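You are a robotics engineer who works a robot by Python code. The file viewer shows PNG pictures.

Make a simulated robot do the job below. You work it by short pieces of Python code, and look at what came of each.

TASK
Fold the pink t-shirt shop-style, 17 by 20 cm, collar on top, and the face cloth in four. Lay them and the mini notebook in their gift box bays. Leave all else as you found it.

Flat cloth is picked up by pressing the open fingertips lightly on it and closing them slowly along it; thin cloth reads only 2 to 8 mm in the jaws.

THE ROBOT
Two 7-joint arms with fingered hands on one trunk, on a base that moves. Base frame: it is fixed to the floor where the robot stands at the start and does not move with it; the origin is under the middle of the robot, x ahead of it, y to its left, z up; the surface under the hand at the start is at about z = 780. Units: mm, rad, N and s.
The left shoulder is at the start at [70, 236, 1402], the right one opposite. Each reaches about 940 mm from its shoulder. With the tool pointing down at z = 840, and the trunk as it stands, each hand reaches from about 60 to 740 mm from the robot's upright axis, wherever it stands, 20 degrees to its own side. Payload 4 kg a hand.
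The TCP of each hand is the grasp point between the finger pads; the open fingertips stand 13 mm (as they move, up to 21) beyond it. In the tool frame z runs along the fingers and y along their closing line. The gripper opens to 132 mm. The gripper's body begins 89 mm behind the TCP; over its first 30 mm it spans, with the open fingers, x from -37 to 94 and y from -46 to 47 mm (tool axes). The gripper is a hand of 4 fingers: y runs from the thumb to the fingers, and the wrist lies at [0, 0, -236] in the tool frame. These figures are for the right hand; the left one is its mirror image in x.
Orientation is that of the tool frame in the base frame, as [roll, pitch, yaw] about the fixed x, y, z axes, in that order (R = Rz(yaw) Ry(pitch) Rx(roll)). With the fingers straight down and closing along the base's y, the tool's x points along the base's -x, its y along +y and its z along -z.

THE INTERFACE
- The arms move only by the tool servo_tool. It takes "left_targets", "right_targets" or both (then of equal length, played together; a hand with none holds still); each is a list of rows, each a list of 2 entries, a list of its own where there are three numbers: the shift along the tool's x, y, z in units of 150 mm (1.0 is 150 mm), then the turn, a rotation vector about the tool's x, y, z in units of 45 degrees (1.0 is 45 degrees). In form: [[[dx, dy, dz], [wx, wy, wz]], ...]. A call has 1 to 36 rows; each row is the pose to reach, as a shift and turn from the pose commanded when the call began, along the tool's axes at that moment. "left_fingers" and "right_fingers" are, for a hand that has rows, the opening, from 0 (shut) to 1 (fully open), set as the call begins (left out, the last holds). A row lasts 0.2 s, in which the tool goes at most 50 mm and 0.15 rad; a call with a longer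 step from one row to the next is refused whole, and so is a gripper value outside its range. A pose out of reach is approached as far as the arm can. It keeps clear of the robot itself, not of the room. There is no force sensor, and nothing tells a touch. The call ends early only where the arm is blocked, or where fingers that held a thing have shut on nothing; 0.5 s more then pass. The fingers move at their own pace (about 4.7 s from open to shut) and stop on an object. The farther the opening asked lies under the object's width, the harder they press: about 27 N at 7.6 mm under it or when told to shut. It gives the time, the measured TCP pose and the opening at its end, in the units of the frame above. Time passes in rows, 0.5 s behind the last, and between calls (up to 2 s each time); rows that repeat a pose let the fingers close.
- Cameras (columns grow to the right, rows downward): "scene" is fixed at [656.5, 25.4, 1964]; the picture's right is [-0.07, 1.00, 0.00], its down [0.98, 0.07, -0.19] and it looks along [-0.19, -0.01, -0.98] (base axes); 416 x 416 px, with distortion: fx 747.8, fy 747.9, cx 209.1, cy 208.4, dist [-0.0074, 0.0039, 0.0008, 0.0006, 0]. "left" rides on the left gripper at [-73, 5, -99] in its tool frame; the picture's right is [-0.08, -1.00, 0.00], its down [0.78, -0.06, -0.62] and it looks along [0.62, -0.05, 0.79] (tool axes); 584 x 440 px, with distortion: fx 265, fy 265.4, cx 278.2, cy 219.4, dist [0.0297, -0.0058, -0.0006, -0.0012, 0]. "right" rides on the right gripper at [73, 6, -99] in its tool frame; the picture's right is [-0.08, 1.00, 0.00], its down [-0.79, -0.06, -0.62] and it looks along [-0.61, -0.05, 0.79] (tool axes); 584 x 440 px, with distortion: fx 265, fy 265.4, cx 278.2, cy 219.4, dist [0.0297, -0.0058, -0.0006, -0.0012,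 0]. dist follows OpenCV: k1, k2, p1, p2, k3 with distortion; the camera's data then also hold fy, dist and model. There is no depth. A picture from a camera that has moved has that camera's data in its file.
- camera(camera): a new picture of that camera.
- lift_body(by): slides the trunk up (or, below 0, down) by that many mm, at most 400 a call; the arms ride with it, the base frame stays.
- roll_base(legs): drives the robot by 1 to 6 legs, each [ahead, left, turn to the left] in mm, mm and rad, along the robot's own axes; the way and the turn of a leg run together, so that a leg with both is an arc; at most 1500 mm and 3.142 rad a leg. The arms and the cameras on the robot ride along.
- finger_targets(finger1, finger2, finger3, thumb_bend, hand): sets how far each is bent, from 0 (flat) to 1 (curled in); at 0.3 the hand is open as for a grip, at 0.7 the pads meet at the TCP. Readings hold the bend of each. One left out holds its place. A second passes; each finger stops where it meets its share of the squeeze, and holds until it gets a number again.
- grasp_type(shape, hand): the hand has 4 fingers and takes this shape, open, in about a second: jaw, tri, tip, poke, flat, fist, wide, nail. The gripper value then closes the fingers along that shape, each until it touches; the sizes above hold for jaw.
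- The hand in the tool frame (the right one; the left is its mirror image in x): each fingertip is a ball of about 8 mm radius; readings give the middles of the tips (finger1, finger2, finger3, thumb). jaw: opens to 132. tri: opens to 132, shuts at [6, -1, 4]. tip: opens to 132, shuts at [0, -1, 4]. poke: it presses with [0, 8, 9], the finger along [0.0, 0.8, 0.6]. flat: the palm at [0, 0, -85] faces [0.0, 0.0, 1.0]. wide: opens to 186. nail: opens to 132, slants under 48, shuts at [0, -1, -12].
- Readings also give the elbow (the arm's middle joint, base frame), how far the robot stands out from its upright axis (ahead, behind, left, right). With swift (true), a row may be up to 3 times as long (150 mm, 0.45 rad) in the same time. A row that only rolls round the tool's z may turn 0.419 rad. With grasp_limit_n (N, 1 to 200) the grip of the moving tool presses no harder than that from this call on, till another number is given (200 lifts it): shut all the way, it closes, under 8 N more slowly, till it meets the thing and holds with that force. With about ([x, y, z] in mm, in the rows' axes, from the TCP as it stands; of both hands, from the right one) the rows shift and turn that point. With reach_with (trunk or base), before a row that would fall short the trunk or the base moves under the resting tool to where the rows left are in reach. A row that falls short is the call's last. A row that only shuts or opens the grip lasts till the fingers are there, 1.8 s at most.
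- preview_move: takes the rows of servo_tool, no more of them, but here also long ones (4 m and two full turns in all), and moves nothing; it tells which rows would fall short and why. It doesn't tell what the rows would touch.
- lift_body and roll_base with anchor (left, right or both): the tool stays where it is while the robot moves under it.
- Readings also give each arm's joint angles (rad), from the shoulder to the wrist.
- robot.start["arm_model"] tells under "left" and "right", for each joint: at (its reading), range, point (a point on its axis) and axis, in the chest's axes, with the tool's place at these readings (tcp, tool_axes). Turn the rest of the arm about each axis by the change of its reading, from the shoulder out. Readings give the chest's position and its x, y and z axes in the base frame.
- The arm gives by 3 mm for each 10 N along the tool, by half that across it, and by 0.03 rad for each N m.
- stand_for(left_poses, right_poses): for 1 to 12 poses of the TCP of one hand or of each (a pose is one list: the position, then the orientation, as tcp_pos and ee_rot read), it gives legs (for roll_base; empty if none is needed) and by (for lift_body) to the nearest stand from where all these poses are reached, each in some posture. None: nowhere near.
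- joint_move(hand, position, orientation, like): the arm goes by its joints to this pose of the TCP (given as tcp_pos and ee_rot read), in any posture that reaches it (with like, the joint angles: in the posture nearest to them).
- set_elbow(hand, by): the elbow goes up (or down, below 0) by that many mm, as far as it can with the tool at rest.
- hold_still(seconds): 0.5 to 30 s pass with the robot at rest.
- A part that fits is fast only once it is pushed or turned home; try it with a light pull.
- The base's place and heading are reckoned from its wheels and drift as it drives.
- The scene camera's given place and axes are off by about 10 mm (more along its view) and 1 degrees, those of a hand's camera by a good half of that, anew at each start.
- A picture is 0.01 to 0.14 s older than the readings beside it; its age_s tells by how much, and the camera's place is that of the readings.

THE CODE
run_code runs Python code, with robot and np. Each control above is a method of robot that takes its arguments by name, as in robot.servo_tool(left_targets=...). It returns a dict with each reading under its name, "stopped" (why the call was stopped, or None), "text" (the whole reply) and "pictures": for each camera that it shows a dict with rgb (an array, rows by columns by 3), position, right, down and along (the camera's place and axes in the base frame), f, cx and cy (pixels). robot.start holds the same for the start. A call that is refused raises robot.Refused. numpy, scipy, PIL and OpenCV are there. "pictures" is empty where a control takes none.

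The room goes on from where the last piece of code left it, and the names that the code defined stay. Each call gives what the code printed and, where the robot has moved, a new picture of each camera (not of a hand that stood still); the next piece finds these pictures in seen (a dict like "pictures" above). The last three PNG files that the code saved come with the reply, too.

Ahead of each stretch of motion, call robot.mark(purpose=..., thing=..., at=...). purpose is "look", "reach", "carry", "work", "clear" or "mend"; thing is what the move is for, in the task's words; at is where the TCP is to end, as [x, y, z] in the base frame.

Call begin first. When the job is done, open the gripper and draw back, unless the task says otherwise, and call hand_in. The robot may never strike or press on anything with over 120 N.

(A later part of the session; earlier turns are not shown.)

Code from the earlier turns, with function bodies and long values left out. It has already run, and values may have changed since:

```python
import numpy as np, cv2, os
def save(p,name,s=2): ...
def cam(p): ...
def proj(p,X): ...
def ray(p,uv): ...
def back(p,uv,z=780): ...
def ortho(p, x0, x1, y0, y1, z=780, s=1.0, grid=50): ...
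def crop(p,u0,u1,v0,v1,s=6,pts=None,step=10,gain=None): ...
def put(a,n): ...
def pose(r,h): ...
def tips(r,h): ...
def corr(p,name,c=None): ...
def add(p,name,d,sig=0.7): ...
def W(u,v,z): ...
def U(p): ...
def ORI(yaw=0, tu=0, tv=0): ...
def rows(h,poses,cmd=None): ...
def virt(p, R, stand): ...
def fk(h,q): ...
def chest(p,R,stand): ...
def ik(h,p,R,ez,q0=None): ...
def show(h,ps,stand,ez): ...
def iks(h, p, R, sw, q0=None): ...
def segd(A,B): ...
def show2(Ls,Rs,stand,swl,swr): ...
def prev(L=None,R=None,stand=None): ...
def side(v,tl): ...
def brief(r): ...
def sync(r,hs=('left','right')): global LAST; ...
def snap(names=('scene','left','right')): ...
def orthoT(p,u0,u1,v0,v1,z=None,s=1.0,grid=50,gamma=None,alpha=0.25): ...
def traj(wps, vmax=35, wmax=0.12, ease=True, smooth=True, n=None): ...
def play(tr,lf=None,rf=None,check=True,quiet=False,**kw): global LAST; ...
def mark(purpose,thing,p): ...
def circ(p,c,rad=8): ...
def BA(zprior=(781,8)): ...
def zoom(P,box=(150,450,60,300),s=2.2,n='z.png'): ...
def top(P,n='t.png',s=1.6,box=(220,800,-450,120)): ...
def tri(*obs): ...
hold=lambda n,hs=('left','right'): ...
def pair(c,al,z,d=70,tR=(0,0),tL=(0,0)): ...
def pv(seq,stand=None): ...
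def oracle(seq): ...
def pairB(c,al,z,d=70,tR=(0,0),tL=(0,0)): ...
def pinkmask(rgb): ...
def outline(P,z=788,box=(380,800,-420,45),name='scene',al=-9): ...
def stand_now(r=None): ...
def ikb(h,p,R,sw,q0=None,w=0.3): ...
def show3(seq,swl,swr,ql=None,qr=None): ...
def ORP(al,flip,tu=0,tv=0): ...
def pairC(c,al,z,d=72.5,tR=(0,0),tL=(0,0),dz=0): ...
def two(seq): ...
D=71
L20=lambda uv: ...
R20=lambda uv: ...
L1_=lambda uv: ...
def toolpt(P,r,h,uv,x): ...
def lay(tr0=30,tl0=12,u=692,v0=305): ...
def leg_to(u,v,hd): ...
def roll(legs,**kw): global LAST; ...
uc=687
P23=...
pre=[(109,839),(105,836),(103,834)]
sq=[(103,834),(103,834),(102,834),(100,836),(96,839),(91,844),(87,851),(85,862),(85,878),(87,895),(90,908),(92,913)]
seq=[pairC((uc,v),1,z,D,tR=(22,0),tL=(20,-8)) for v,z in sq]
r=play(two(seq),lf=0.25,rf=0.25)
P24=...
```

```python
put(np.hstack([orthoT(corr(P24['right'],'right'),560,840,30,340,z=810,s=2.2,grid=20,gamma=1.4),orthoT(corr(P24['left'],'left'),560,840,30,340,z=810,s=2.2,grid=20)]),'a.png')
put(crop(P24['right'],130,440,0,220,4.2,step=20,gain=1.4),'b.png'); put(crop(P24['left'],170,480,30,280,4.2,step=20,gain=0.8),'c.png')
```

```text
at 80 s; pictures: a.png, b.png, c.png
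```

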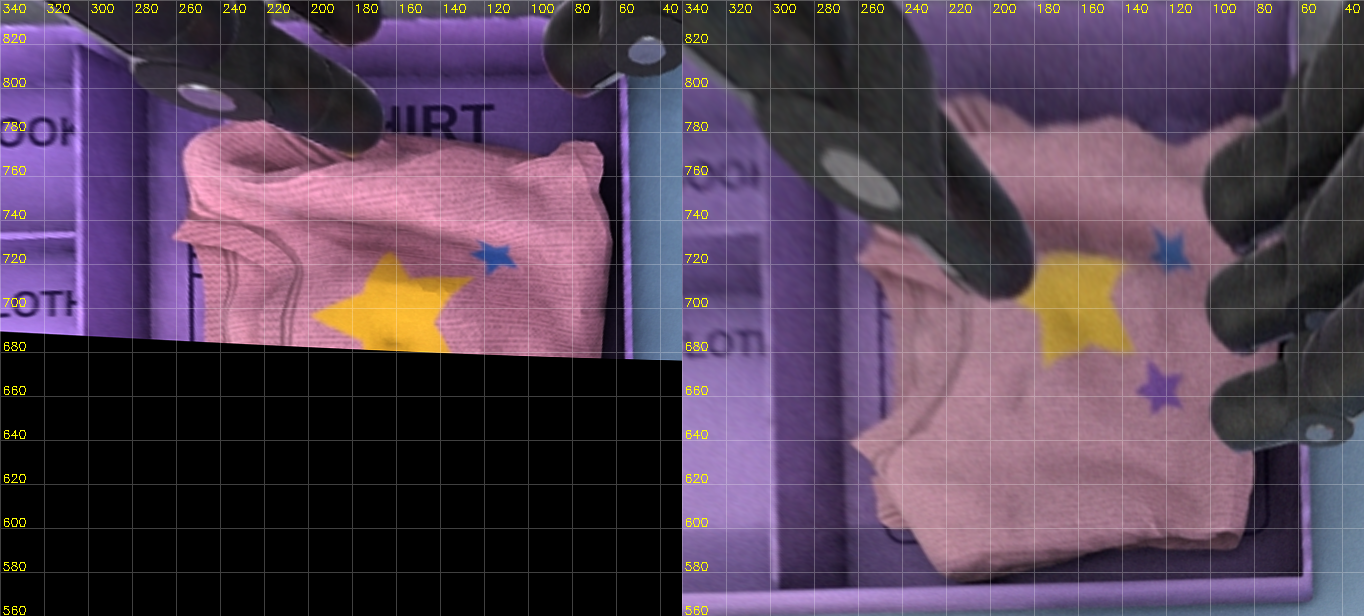

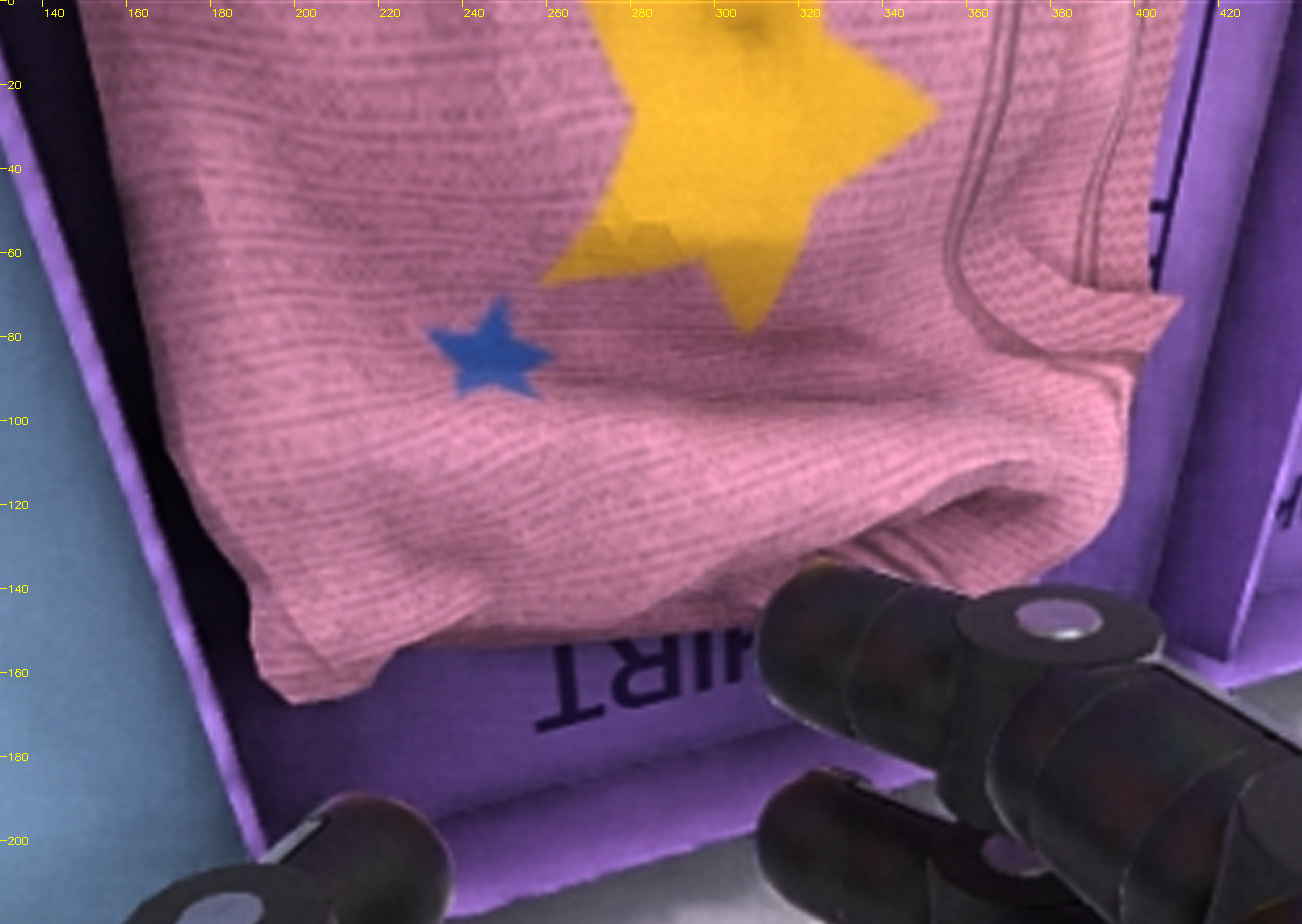

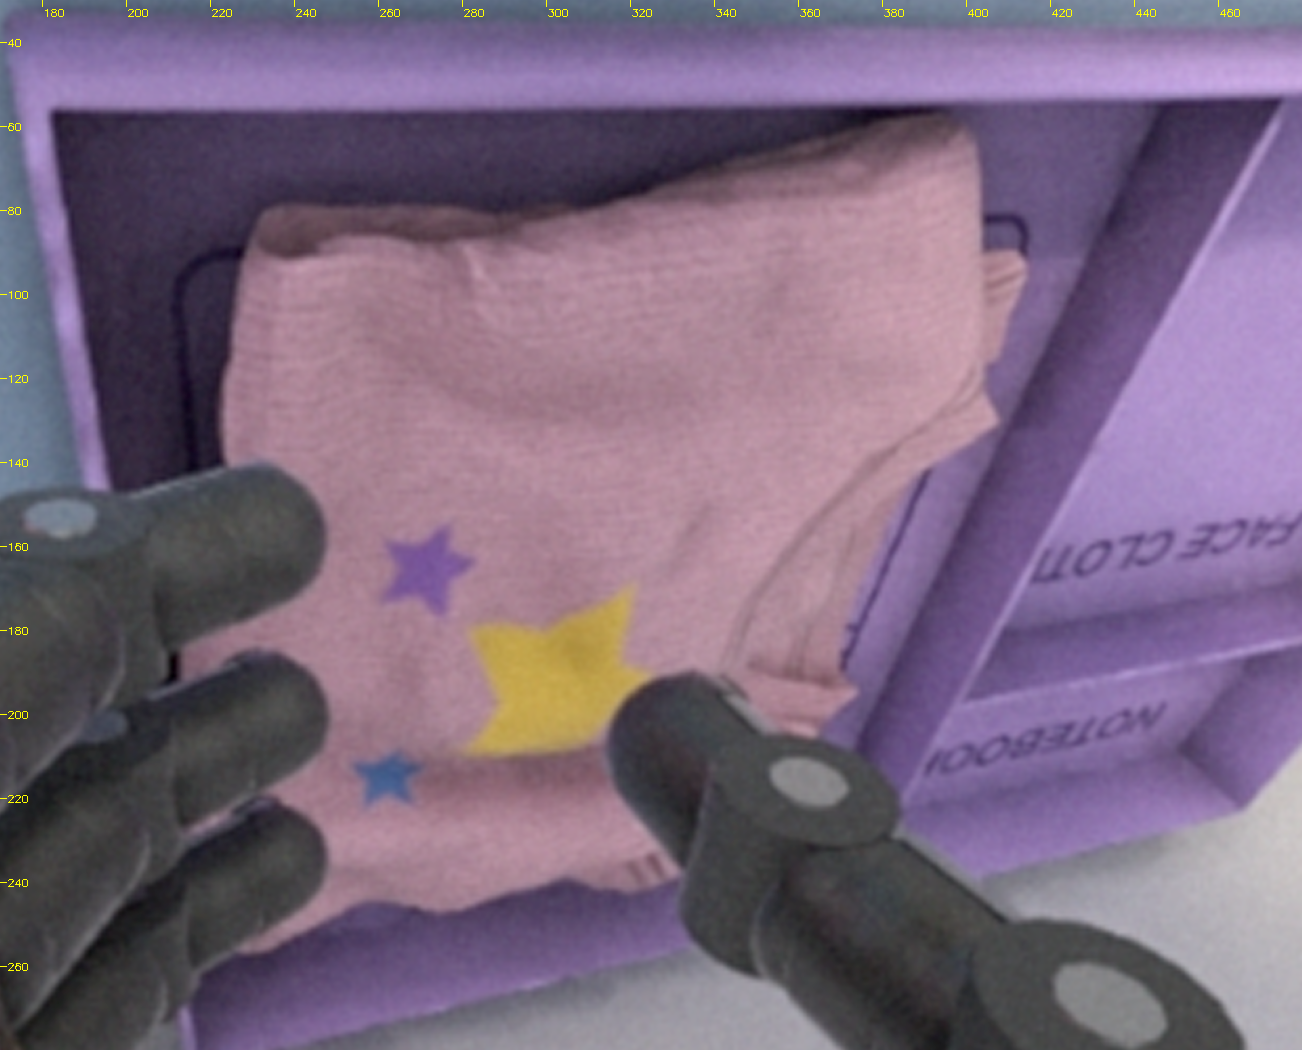

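```python
L24=lambda uv:(P24['left'],'left',uv); R24=lambda uv:(P24['right'],'right',uv); L23=lambda uv:(P23['left'],'left',uv)
for n,a,b in[('blue',(247,84),(262,215.5)),('y3',(258,68),(280,210)),('cf',(412,70.5),(374,195)),('foldfar',(200,167),(229,257)),('seam',(345,133),(325,235)),('div',(422,157),(386,223))]:
    print(n,tri(R24(a),L24(b)))
print('near sh',tri(L23((450,99)),L24((399,59))),'cn',tri(L23((449,171)),L24((408,130))),'hem n',tri(L23((460,130)),L24((414,92))))
pl=corr(P24['left'],'left'); pr=corr(P24['right'],'right')
for z in(790,800,810,820): print(z,U(back(pl,[(235,79),(300,79),(350,67),(392,57),(403,70),(223,130)],z))[:,:2].round().tolist(),U(back(pr,[(260,152),(360,143),(395,120),(150,0),(170,105)],z))[:,:2].round().tolist())
print('outline',U(back(pl,[(212,150),(220,91),(410,81),(385,155)],782.5)),'rim',U(back(pl,[(182,56),(440,54),(195,140)],821)))
```

```text
blue (array([722.45, 115.86, 812.72]), np.float64(1.0))
y3 (array([712.46, 127.9 , 818.09]), np.float64(5.7))
cf (array([733.8 , 273.06, 799.14]), np.float64(0.1))
foldfar (array([768.1 ,  74.38, 824.07]), np.float64(4.5))
seam (array([769.55, 198.25, 818.32]), np.float64(2.9))
div (array([860.19, 382.59, 751.96]), np.float64(4.0))
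near sh (array([575.13, 213.6 , 815.85]), np.float64(0.3)) cn (array([639.86, 270.55, 805.08]), np.float64(1.9)) hem n (array([604.5 , 258.39, 801.72]), np.float64(1.1))
790 [[597.0, 94.0], [598.0, 147.0], [589.0, 190.0], [581.0, 229.0], [591.0, 246.0], [637.0, 84.0]] [[782.0, 126.0], [796.0, 235.0], [780.0, 275.0], [677.0, 69.0], [733.0, 63.0]]
800 [[594.0, 92.0], [594.0, 142.0], [586.0, 184.0], [578.0, 220.0], [588.0, 237.0], [631.0, 82.0]] [[778.0, 123.0], [791.0, 227.0], [775.0, 265.0], [677.0, 68.0], [731.0, 62.0]]
810 [[591.0, 90.0], [591.0, 137.0], [583.0, 177.0], [576.0, 211.0], [585.0, 227.0], [626.0, 80.0]] [[773.0, 120.0], [786.0, 219.0], [771.0, 255.0], [677.0, 68.0], [729.0, 62.0]]
820 [[587.0, 88.0], [587.0, 133.0], [580.0, 170.0], [573.0, 203.0], [582.0, 217.0], [621.0, 79.0]] [[769.0, 117.0], [781.0, 211.0], [767.0, 245.0], [678.0, 67.0], [727.0, 62.0]]
outline [[659.21  74.71 782.5 ]
 [608.62  84.38 782.5 ]
 [602.88 267.2  782.5 ]
 [685.64 278.56 782.5 ]] rim [[575.02  57.61 821.  ]
 [570.43 245.29 821.  ]
 [626.42  58.68 821.  ]]
at 80 s; pictures: none, as the robot has not moved
```

```python
mark('mend','pink t-shirt',W(762,222,870))
tr=traj({'left':[(W(650,190,915),ORI(-140,8,-8)),(W(762,222,872),ORI(-90))],'right':[(W(700,10,935),ORI(15,15,-3)),(W(570,30,950),ORI(35,10,-12))]},vmax=32,wmax=0.125)
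r=play(tr,lf=0.42)
if r:
    r=robot.finger_targets(thumb_bend=0.0,hand='left'); LAST=r; print(r['left_fingertips'],r['left_bend'])
    P25=snap()
```

```text
t 84.3 stopped None base [154.7, 75.4, 0.46] trunk [-927.0, 13.0]
left uvz [761.13 220.31 872.2 ] dcmd [-0.87 -1.69  0.2 ] drot [ 0.11 -0.03 -0.11] open 54.6 bend [0.54, 0.53, 0.53, 0.53] q [ 0.46 -0.08 -0.16  1.08 -0.04 -1.54  0.12] elb [ 402.  250. 1151.]
right uvz [570.26  29.26 949.5 ] dcmd [ 0.26 -0.74 -0.5 ] drot [ 0.2  -0.17  0.13] open 33.5 bend [0.6, 0.6, 0.6, 0.6] q [ 1.02  0.48 -1.61  1.99 -1.26 -0.78  0.84] elb [ 552. -310. 1277.]
[[-23.6, 35.4, 6.2], [0.3, 35.8, 5.7], [22.9, 35.6, 5.5], [-0.5, -63.3, 1.5]] [0.54, 0.53, 0.53, 0.43]
at 85 s; pictures: scene, right, left
```

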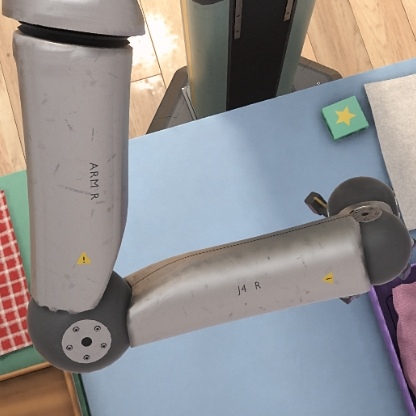

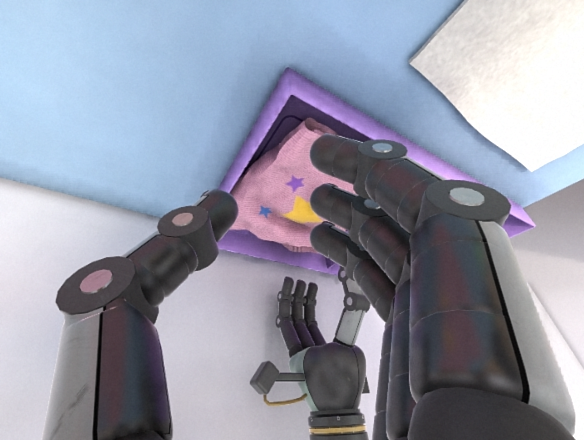

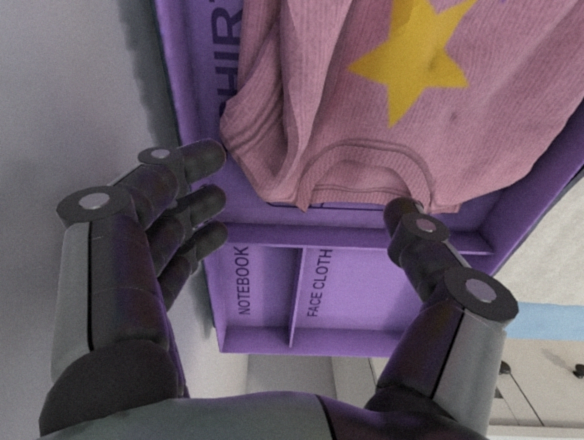

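```python
r=robot.hold_still(seconds=0.5); LAST=r; print(r['left_fingertips'], r['left_bend'], r['left_opening'])
P25=snap()
put(orthoT(corr(P25['left'],'left'),550,840,130,330,z=805,s=3,grid=20),'a.png')
put(crop(P25['left'],190,584,0,270,3.2,step=20,gain=0.8),'b.png')
L25=lambda uv:(P25['left'],'left',uv)
print('cf',tri(L25((304,211)),R24((412,70.5)),L24((374,195))),'cn',tri(L25((433,212)),L24((408,130))),'y0',tri(L25((391,128)),R24((354,26))))
```

```text
[[-23.6, 35.4, 6.2], [0.3, 35.8, 5.7], [22.9, 35.6, 5.5], [-0.3, -68.4, 1.7]] [0.54, 0.53, 0.53, 0.4] 90.8
cf (array([735.65, 275.28, 796.62]), np.float64(1.3)) cn (array([637.64, 259.84, 810.72]), np.float64(2.0)) y0 (array([696.24, 194.18, 816.56]), np.float64(0.1))
at 86 s; pictures: scene, left, a.png, b.png
```

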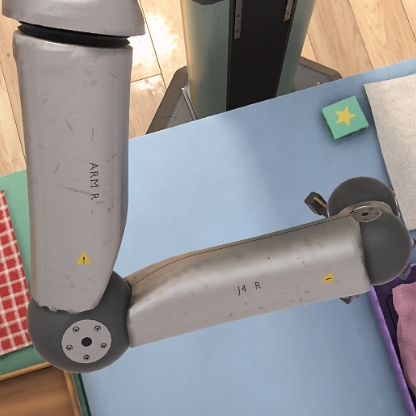

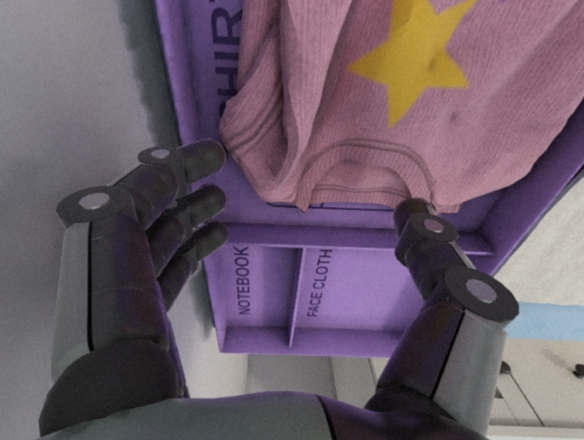

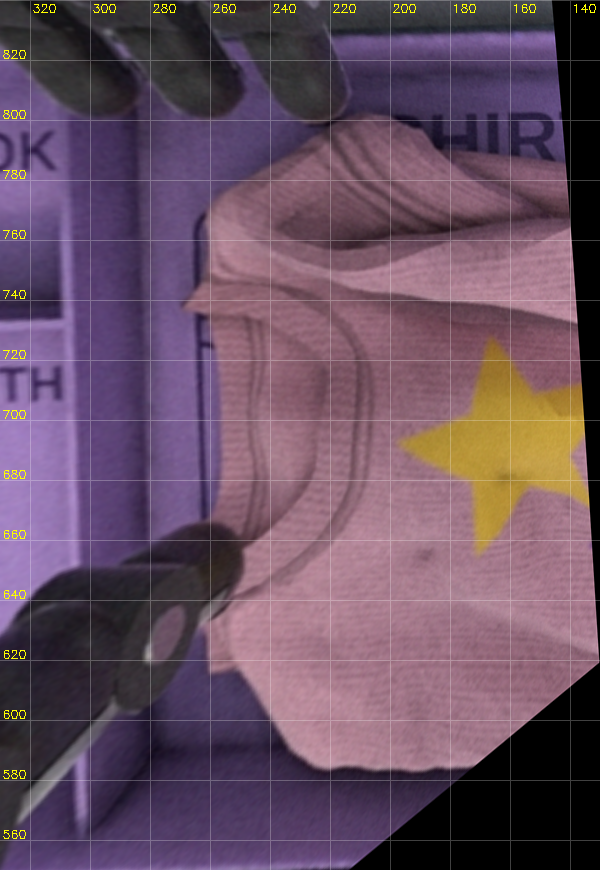

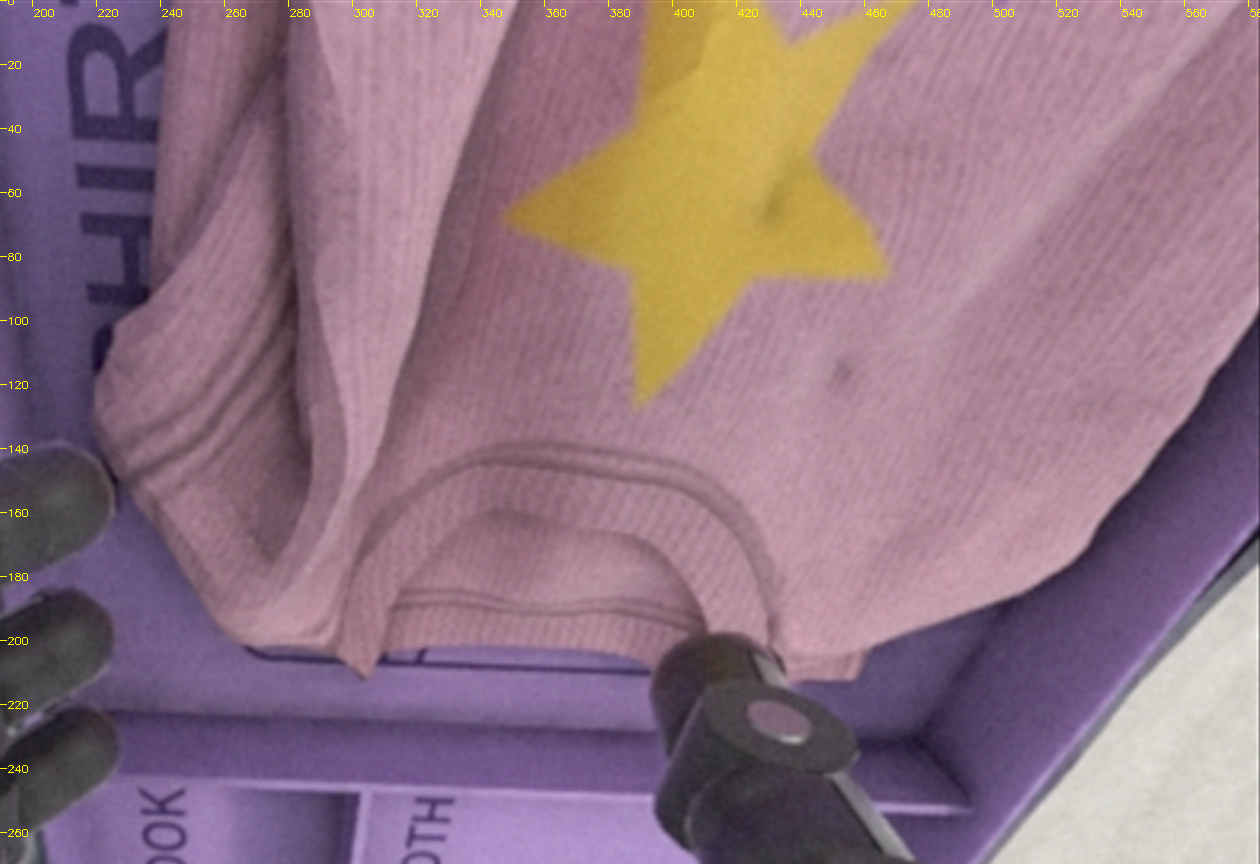

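```python
r=robot.hold_still(seconds=1.5); LAST=r; print(r['t'],r['left_fingertips'],r['left_bend'],r['left_opening'])
```

```text
87.5 [[-23.6, 35.4, 6.2], [0.3, 35.8, 5.7], [22.9, 35.6, 5.5], [0.0, -80.7, -0.9]] [0.54, 0.53, 0.53, 0.35] 103.8
at 87 s; pictures: scene, left
```

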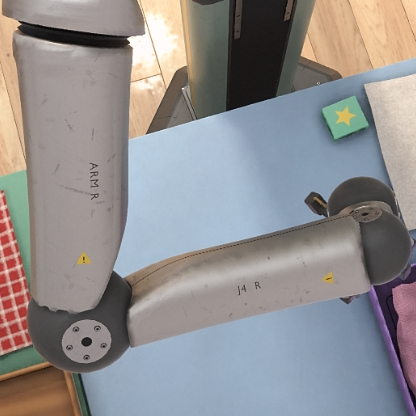

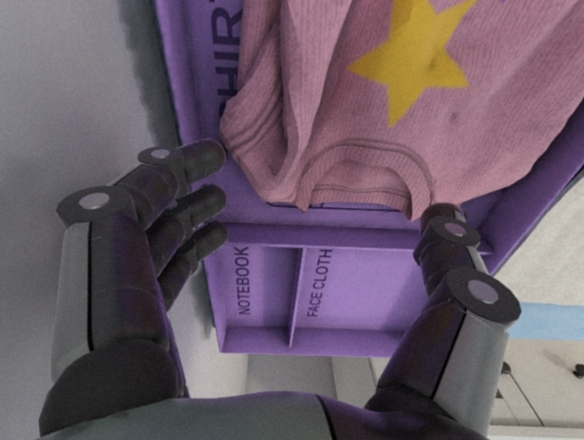

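```python
r=robot.finger_targets(finger1=0.4,finger2=0.4,finger3=0.4,thumb_bend=0.05,hand='left'); LAST=r; print(r['t'],r['left_fingertips'],r['left_bend'])
mark('mend','pink t-shirt',W(742,208,850))
r=play(traj({'left':[(W(742,208,850),ORI(-90))]},vmax=6)); print(r['left_fingertips'],r['left_bend'],U(tips(r,'left')))
P26=snap(('left',))
```

```text
88.8 [[-22.8, 56.1, 5.1], [-0.1, 57.7, 5.4], [23.2, 56.8, 5.0], [0.2, -91.9, -5.1]] [0.4, 0.4, 0.4, 0.24]
t 90.7 stopped None base [154.7, 75.4, 0.46] trunk [-927.0, 13.0]
left uvz [741.28 207.1  849.6 ] dcmd [-0.72 -0.9  -0.4 ] drot [ 0.17 -0.03 -0.11] open 139.2 bend [0.4, 0.4, 0.4, 0.27] q [ 0.4  -0.08 -0.19  1.1  -0.03 -1.51  0.13] elb [ 384.  246. 1141.]
right uvz [570.11  29.42 949.5 ] dcmd [ 0.11 -0.58 -0.5 ] drot [ 0.2  -0.17  0.13] open 33.5 bend [0.6, 0.6, 0.6, 0.6] q [ 1.02  0.48 -1.61  1.99 -1.26 -0.78  0.84] elb [ 552. -310. 1277.]
[[-22.8, 56.1, 5.1], [-0.1, 57.7, 5.4], [23.2, 56.8, 5.0], [-0.2, -95.5, -8.4]] [0.4, 0.4, 0.4, 0.27] [[797.34 184.21 844.46]
 [798.98 206.91 844.23]
 [798.13 230.21 844.7 ]
 [645.78 207.05 857.94]]
at 91 s; pictures: scene, left
```

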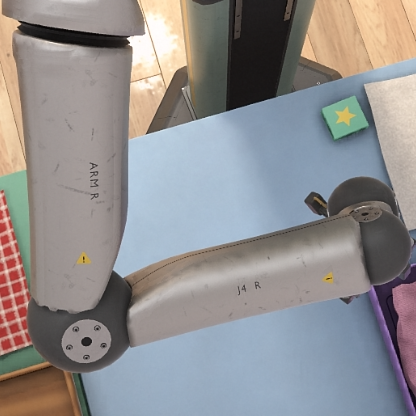

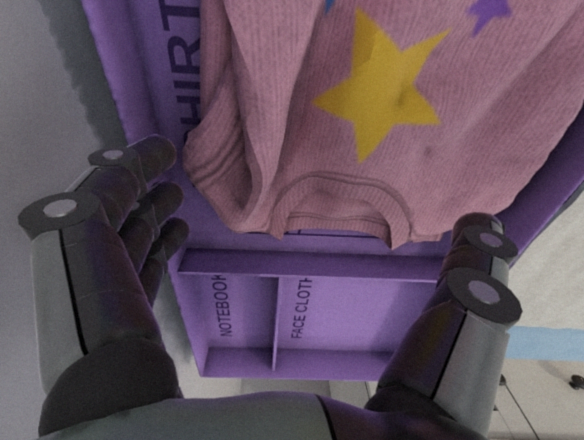

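```python
L26=lambda uv:(P26['left'],'left',uv)
print('joints',toolpt(P26,r,'left',[(113,156),(59,208)],-33))
print('lobe',tri(L25((219,127)),L26((183,165))),'seam',tri(L25((229,152)),L26((191,184))),'ridge end',tri(L25((270,200)),L26((245,232))),'y0',tri(L25((391,128)),L26((361,165))))
pl=corr(P26['left'],'left')
print('far rim',U(back(pl,[(80,2),(125,140),(200,375)],821)),'far floor',U(back(pl,[(140,2),(160,90)],782.5)))
put(orthoT(pl,550,850,100,330,z=805,s=3,grid=20),'a.png')
```

```text
joints [[-33.    60.93 -19.05]
 [-33.    59.74 -49.53]]
lobe (array([799.13, 203.18, 814.63]), np.float64(1.7)) seam (array([795.47, 218.32, 812.78]), np.float64(0.3)) ridge end (array([764.86, 261.8 , 803.59]), np.float64(1.6)) y0 (array([698.91, 192.14, 823.16]), np.float64(0.4))
far rim [[824.23 134.82 821.  ]
 [823.15 189.12 821.  ]
 [815.01 476.84 821.  ]] far floor [[816.81 133.82 782.5 ]
 [815.46 173.44 782.5 ]]
at 91 s; pictures: a.png
```

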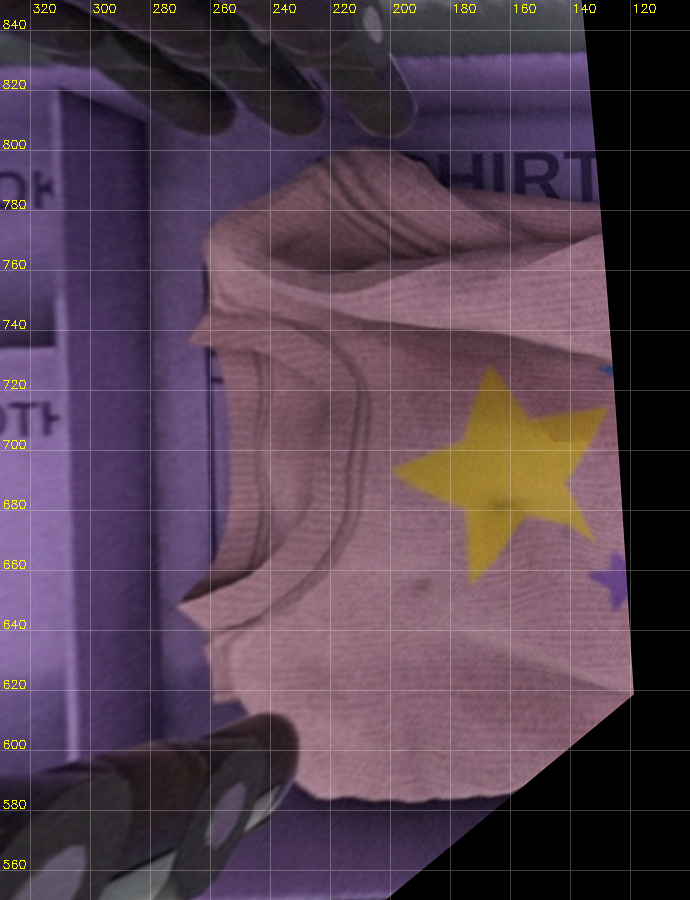

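```python
mark('mend','pink t-shirt',W(708,208,803))
pth=[(746,829),(741,813),(730,805),(707,803)]
r=play(traj({'left':[(W(u,208,z),ORI(-90)) for u,z in pth]},vmax=8)); print(r['left_fingertips'],U(tips(r,'left')))
P27=snap(('left',))
pth=[(720,805),(728,825),(730,865)]
r=play(traj({'left':[(W(u,208,z),ORI(-90)) for u,z in pth]},vmax=12),quiet=True)
P28=snap(('left',)); save(P27['left'],'b.png',1.5)
put(orthoT(corr(P28['left'],'left'),550,850,100,330,z=805,s=3,grid=20),'a.png')
```

```text
t 93.6 stopped None base [154.7, 75.4, 0.46] trunk [-927.0, 13.0]
left uvz [706.17 207.35 803.4 ] dcmd [-0.83 -0.65  0.4 ] drot [ 0.17 -0.15 -0.11] open 139.2 bend [0.4, 0.39, 0.4, 0.3] q [ 0.31 -0.06 -0.21  1.1  -0.02 -1.41  0.14] elb [ 356.  248. 1127.]
right uvz [570.11  29.42 949.5 ] dcmd [ 0.11 -0.58 -0.5 ] drot [ 0.2  -0.17  0.13] open 33.5 bend [0.6, 0.6, 0.6, 0.6] q [ 1.02  0.48 -1.61  1.99 -1.26 -0.78  0.84] elb [ 552. -310. 1277.]
[[-22.8, 56.1, 5.1], [0.7, 57.6, 4.8], [23.2, 56.8, 5.0], [-0.2, -95.5, -8.4]] [[762.24 184.47 798.38]
 [763.78 207.96 798.75]
 [763.02 230.46 798.62]
 [610.65 207.31 811.55]]
at 96 s; pictures: scene, left, b.png, a.png
```

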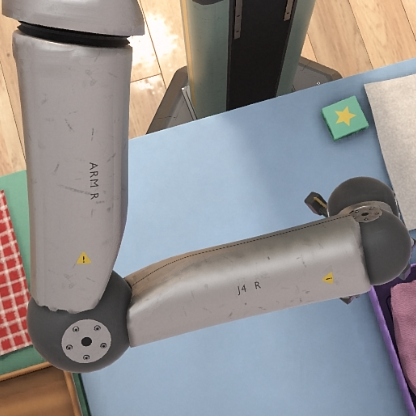

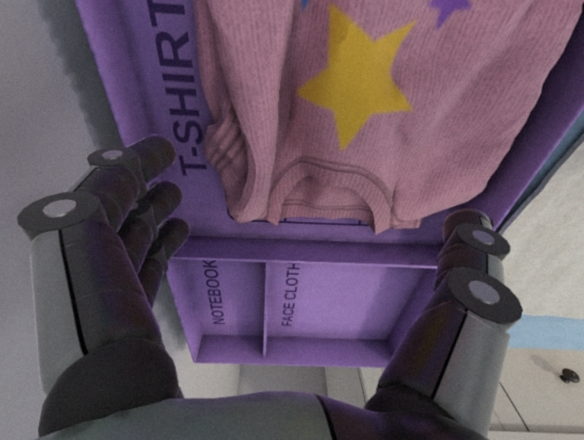

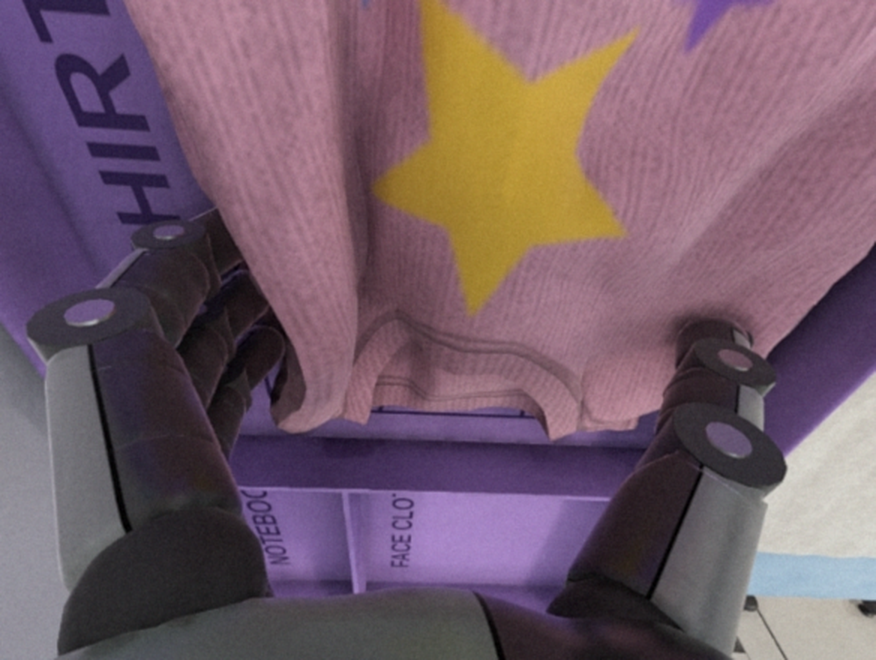

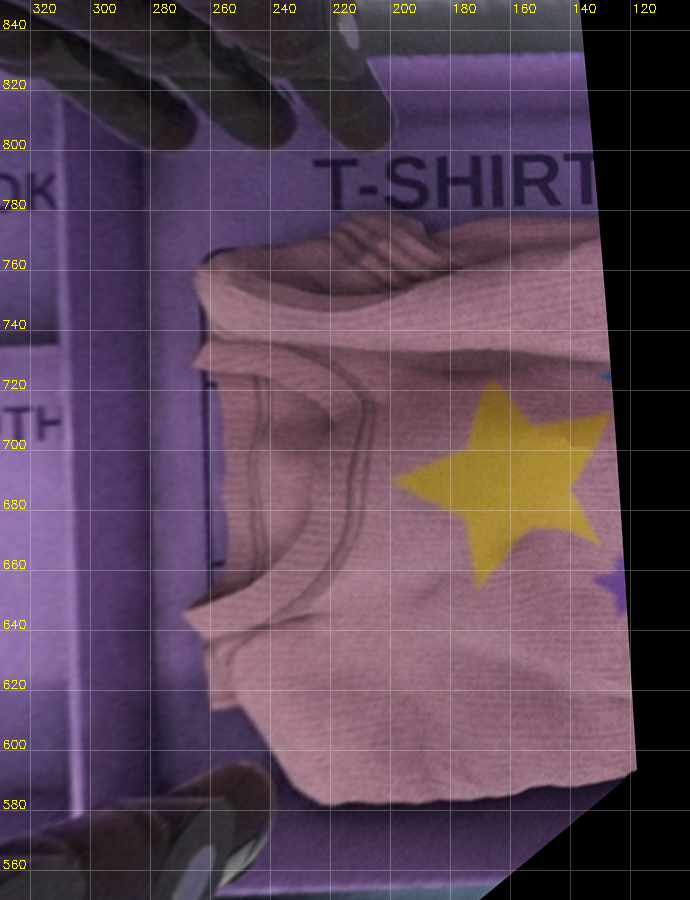

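```python
print(LAST['left_fingertips'],LAST['left_bend'])
J=toolpt(P28,LAST,'left',[(485,240),(484,291)],-10); print(J)
tip=np.array(LAST['left_fingertips'])
for t in(10,15,20):
    R=ORI(-90,0,-t); b=R@tip[3]
    print(t,'joints rel ball',U((J*[0,1,1])@R.T-b).round().tolist(),'fingers rel ball',U(R@tip[1]-b).round(),'tcp rel ball',U(-b).round())
L28=lambda uv:(P28['left'],'left',uv); pl=corr(P28['left'],'left')
put(crop(P28['left'],380,584,0,290,4,step=20,gain=0.8),'a.png')
print('near rim',U(back(pl,[(583,118),(540,180),(500,232)],821)))
```

```text
[[-22.8, 56.1, 5.1], [0.7, 57.6, 4.8], [23.2, 56.8, 5.0], [-0.2, -91.2, -4.3]] [0.4, 0.4, 0.4, 0.31]
[[-10.   -82.   -24.8 ]
 [-10.   -65.38 -50.68]]
10 joints rel ball [[5.0, 0.0, 22.0], [17.0, 0.0, 50.0]] fingers rel ball [148.   1.  17.] tcp rel ball [91.  0. 12.]
15 joints rel ball [[4.0, 0.0, 22.0], [13.0, 0.0, 51.0]] fingers rel ball [146.   1.  30.] tcp rel ball [89.  0. 19.]
20 joints rel ball [[2.0, 0.0, 22.0], [8.0, 0.0, 52.0]] fingers rel ball [143.   1.  42.] tcp rel ball [87.  0. 27.]
near rim [[569.18 165.42 821.  ]
 [565.74 203.26 821.  ]
 [564.7  246.7  821.  ]]
at 96 s; pictures: a.png
```

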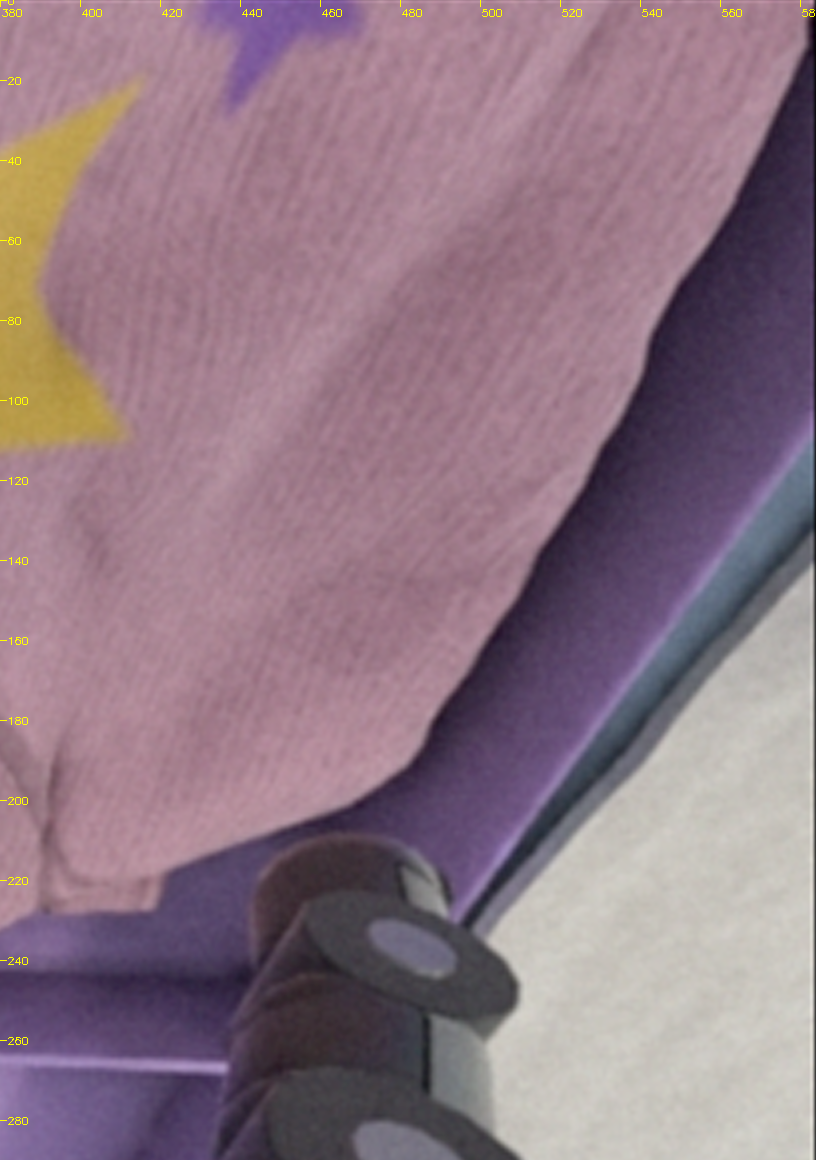

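```python
Rt=ORI(-90,0,-16); off=Rt@np.array([0,-91.2,-4.3])
ball=lambda u,v,z:(W(u,v,z)-off,Rt)
mark('mend','pink t-shirt',ball(626,206,797)[0])
r=play(traj({'left':[ball(590,206,850),ball(582,206,832)]},vmax=16),quiet=True)
print(U(tips(r,'left')))
r=play(traj({'left':[ball(582,206,815),ball(585,206,800),ball(596,206,797),ball(626,206,797)]},vmax=8)); print(U(tips(r,'left')))
P29=snap(('left',))
r=play(traj({'left':[ball(612,206,801),ball(603,206,825),ball(603,200,870)]},vmax=12),quiet=True)
P30=snap(('left',)); save(P29['left'],'b.png',1.5)
put(orthoT(corr(P30['left'],'left'),550,850,80,330,z=808,s=3,grid=20),'a.png')
```

```text
[[725.39 181.48 863.55]
 [726.84 204.97 864.37]
 [726.21 227.47 864.07]
 [581.24 204.79 832.34]]
t 100.5 stopped None base [154.7, 75.4, 0.46] trunk [-927.0, 13.0]
left uvz [713.85 205.35 818.3 ] dcmd [-1.   -0.65  0.3 ] drot [ 0.29  0.21 -0.22] open 137.6 bend [0.4, 0.4, 0.4, 0.3] q [ 0.14  0.01 -0.29  1.36  0.01 -1.22  0.18] elb [ 296.  266. 1107.]
right uvz [569.96  29.58 949.5 ] dcmd [-0.04 -0.42 -0.5 ] drot [ 0.2  -0.17  0.07] open 33.5 bend [0.6, 0.6, 0.6, 0.6] q [ 1.02  0.48 -1.61  1.99 -1.26 -0.77  0.84] elb [ 552. -310. 1277.]
[[769.13 182.29 828.54]
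 [770.59 205.78 829.36]
 [769.96 228.28 829.06]
 [622.13 206.39 800.16]]
at 103 s; pictures: scene, left, b.png, a.png
```

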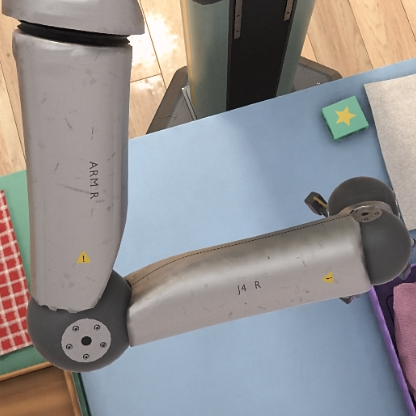

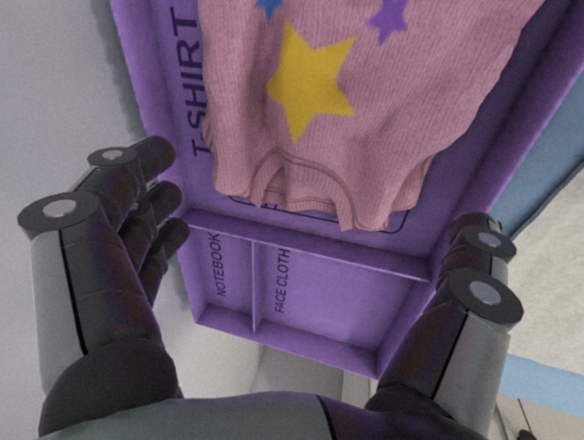

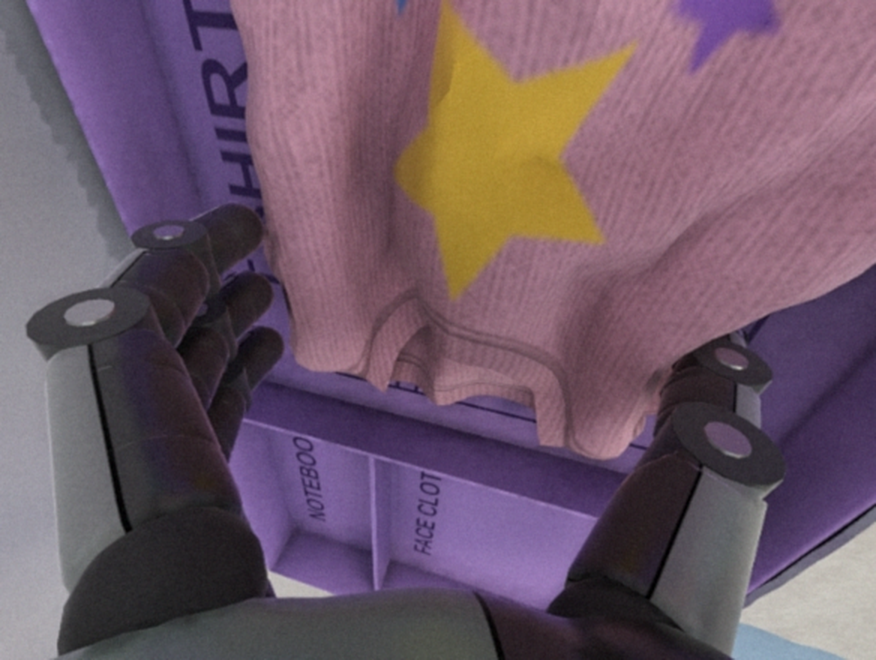

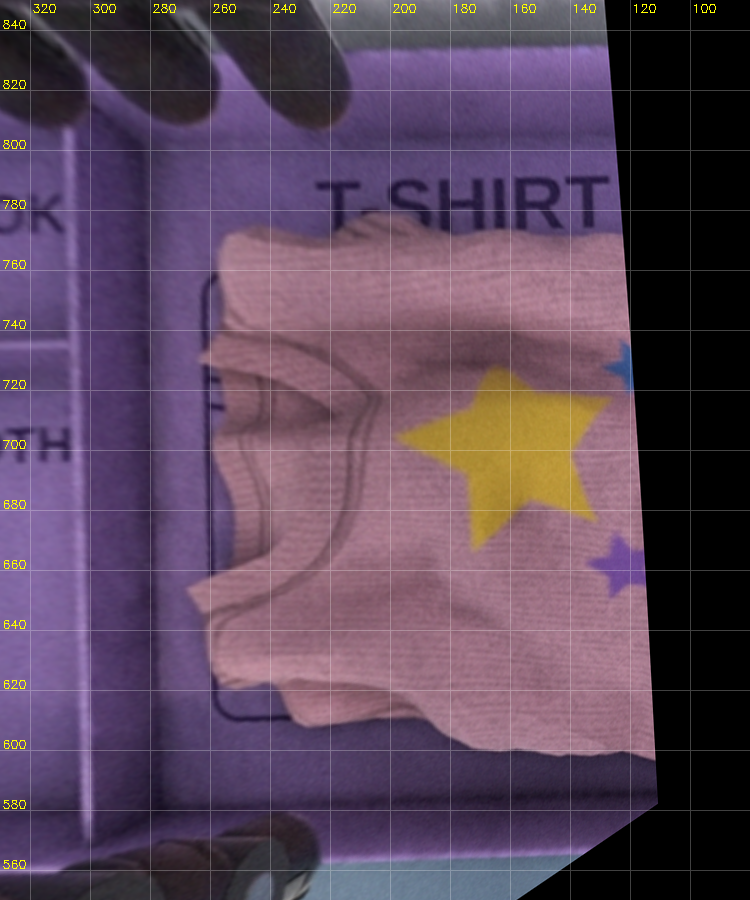

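```python
P30.update(snap(('right','scene')))
put(crop(P30['right'],200,380,70,280,5,step=20,gain=1.3),'a.png'); put(crop(P30['left'],170,570,0,260,3.2,step=20,gain=0.8),'b.png')
L29=lambda uv:(P29['left'],'left',uv); L30=lambda uv:(P30['left'],'left',uv)
print('y0',tri(L29((301,200)),L30((298,143))),'y1',tri(L29((404,164)),L30((357,111))),'pur',tri(L29((485,10)),L30((388,20))),'cn',tri(L29((359,297)),L30((343,230))))
```

```text
y0 (array([701.23, 191.42, 824.32]), np.float64(3.0)) y1 (array([666.89, 168.8 , 817.85]), np.float64(2.2)) pur (array([661.3, 124. , 808. ]), np.float64(0.8)) cn (array([654.47, 278.9 , 794.96]), np.float64(3.5))
at 103 s; pictures: a.png, b.png
```

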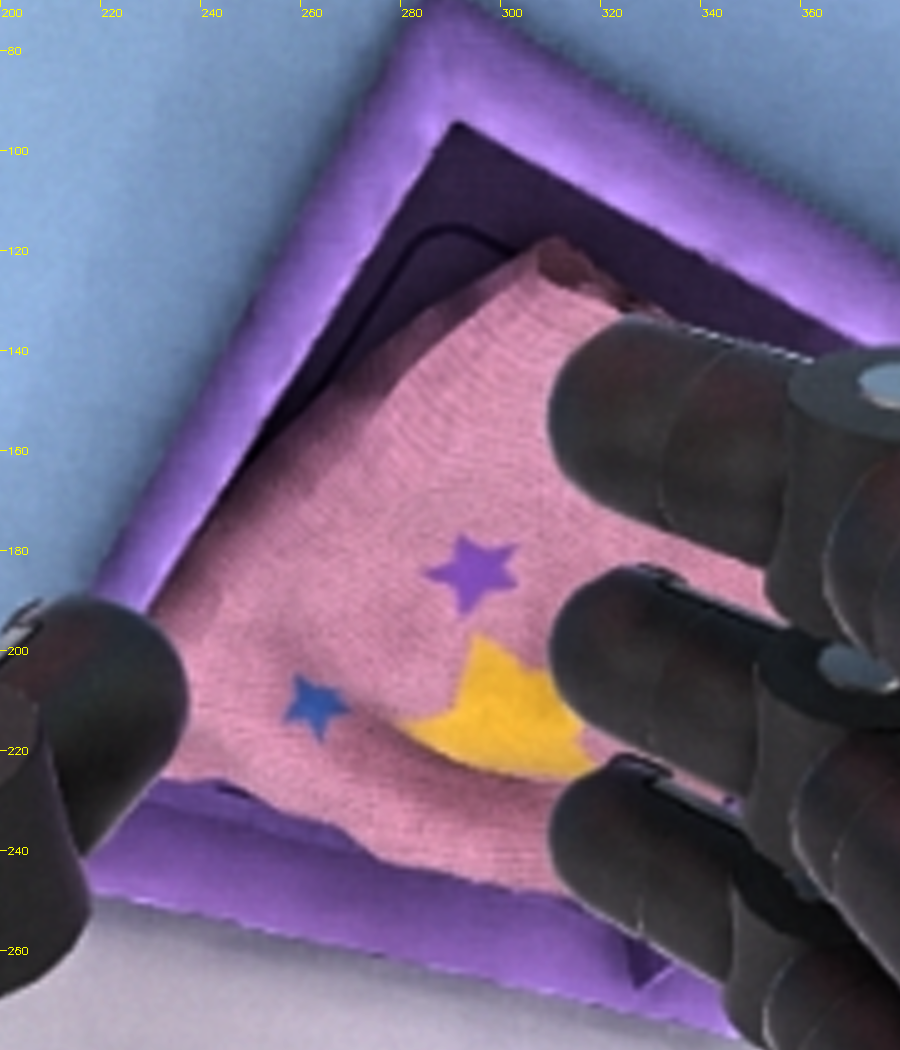

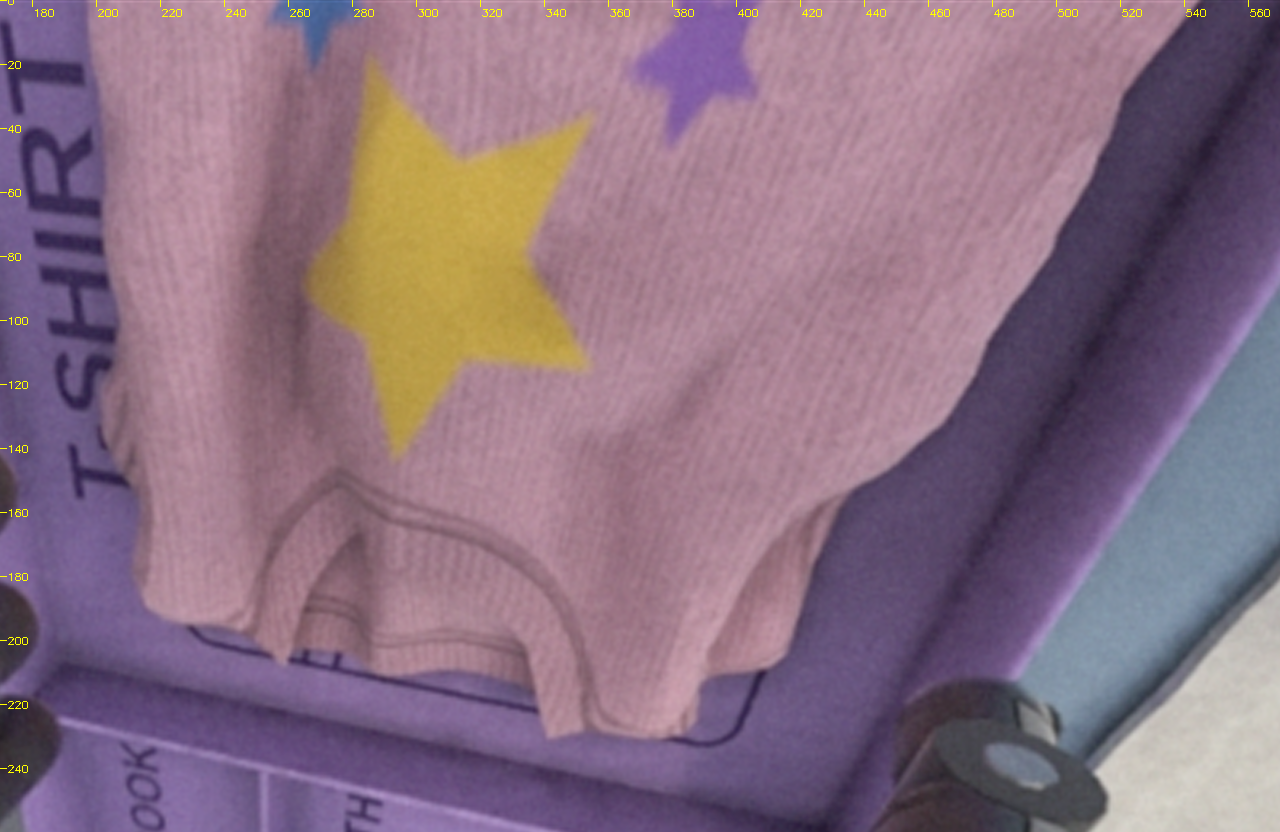

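```python
def sides(u,z,tv=0,yaw=-90): return (W(u,380,z),ORI(yaw,0,tv)),(W(u,176,z),ORI(yaw,0,tv))
for st in[(90,80,30,0),(60,100,25,0),(110,90,30,0),(60,130,15,0),(40,150,10,0),(90,110,20,0),(130,90,35,0)]:
    seq=[(*sides(420,900,-10),st),(*sides(391,830),st),(*sides(391,795),st),(*sides(355,935,-10),st),(*sides(470,803),st),(*sides(500,850,-5),st)]
    print(st,oracle(seq))
```

```text
(90, 80, 30, 0) (180.3, ['right hand would fall short: row 1, 2, 4, 5 (row 1: joint 5, 7 at its end (1 is at the shoulder); short by 27.0 mm and 0.733 rad; '])
(60, 100, 25, 0) (152.1, ['right hand would fall short: row 1, 2, 4, 5 (row 1: joint 5, 7 at its end (1 is at the shoulder); short by 18.0 mm and 0.541 rad; '])
(110, 90, 30, 0) (198.0, ['right hand would fall short: row 1, 2, 4, 5 (row 1: joint 5, 7 at its end (1 is at the shoulder); short by 36.0 mm and 0.82 rad; a'])
(60, 130, 15, 0) (123.9, ['right hand would fall short: row 1, 2, 4, 5 (row 1: joint 5, 7 at its end (1 is at the shoulder); short by 9.0 mm and 0.349 rad; a'])
(40, 150, 10, 0) (78.7, ['right hand would fall short: row 1, 4, 5 (row 1: joint 5, 7 at its end (1 is at the shoulder); short by 3.0 mm and 0.157 rad; anot'])
(90, 110, 20, 0) (155.9, ['right hand would fall short: row 1, 2, 4, 5 (row 1: joint 5, 7 at its end (1 is at the shoulder); short by 20.0 mm and 0.559 rad; '])
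(130, 90, 35, 0) (211.5, ['right hand would fall short: row 1, 2, 4 (row 1: joint 5, 7 at its end (1 is at the shoulder); short by 52.0 mm and 0.995 rad; ano'])
at 103 s; pictures: scene
```

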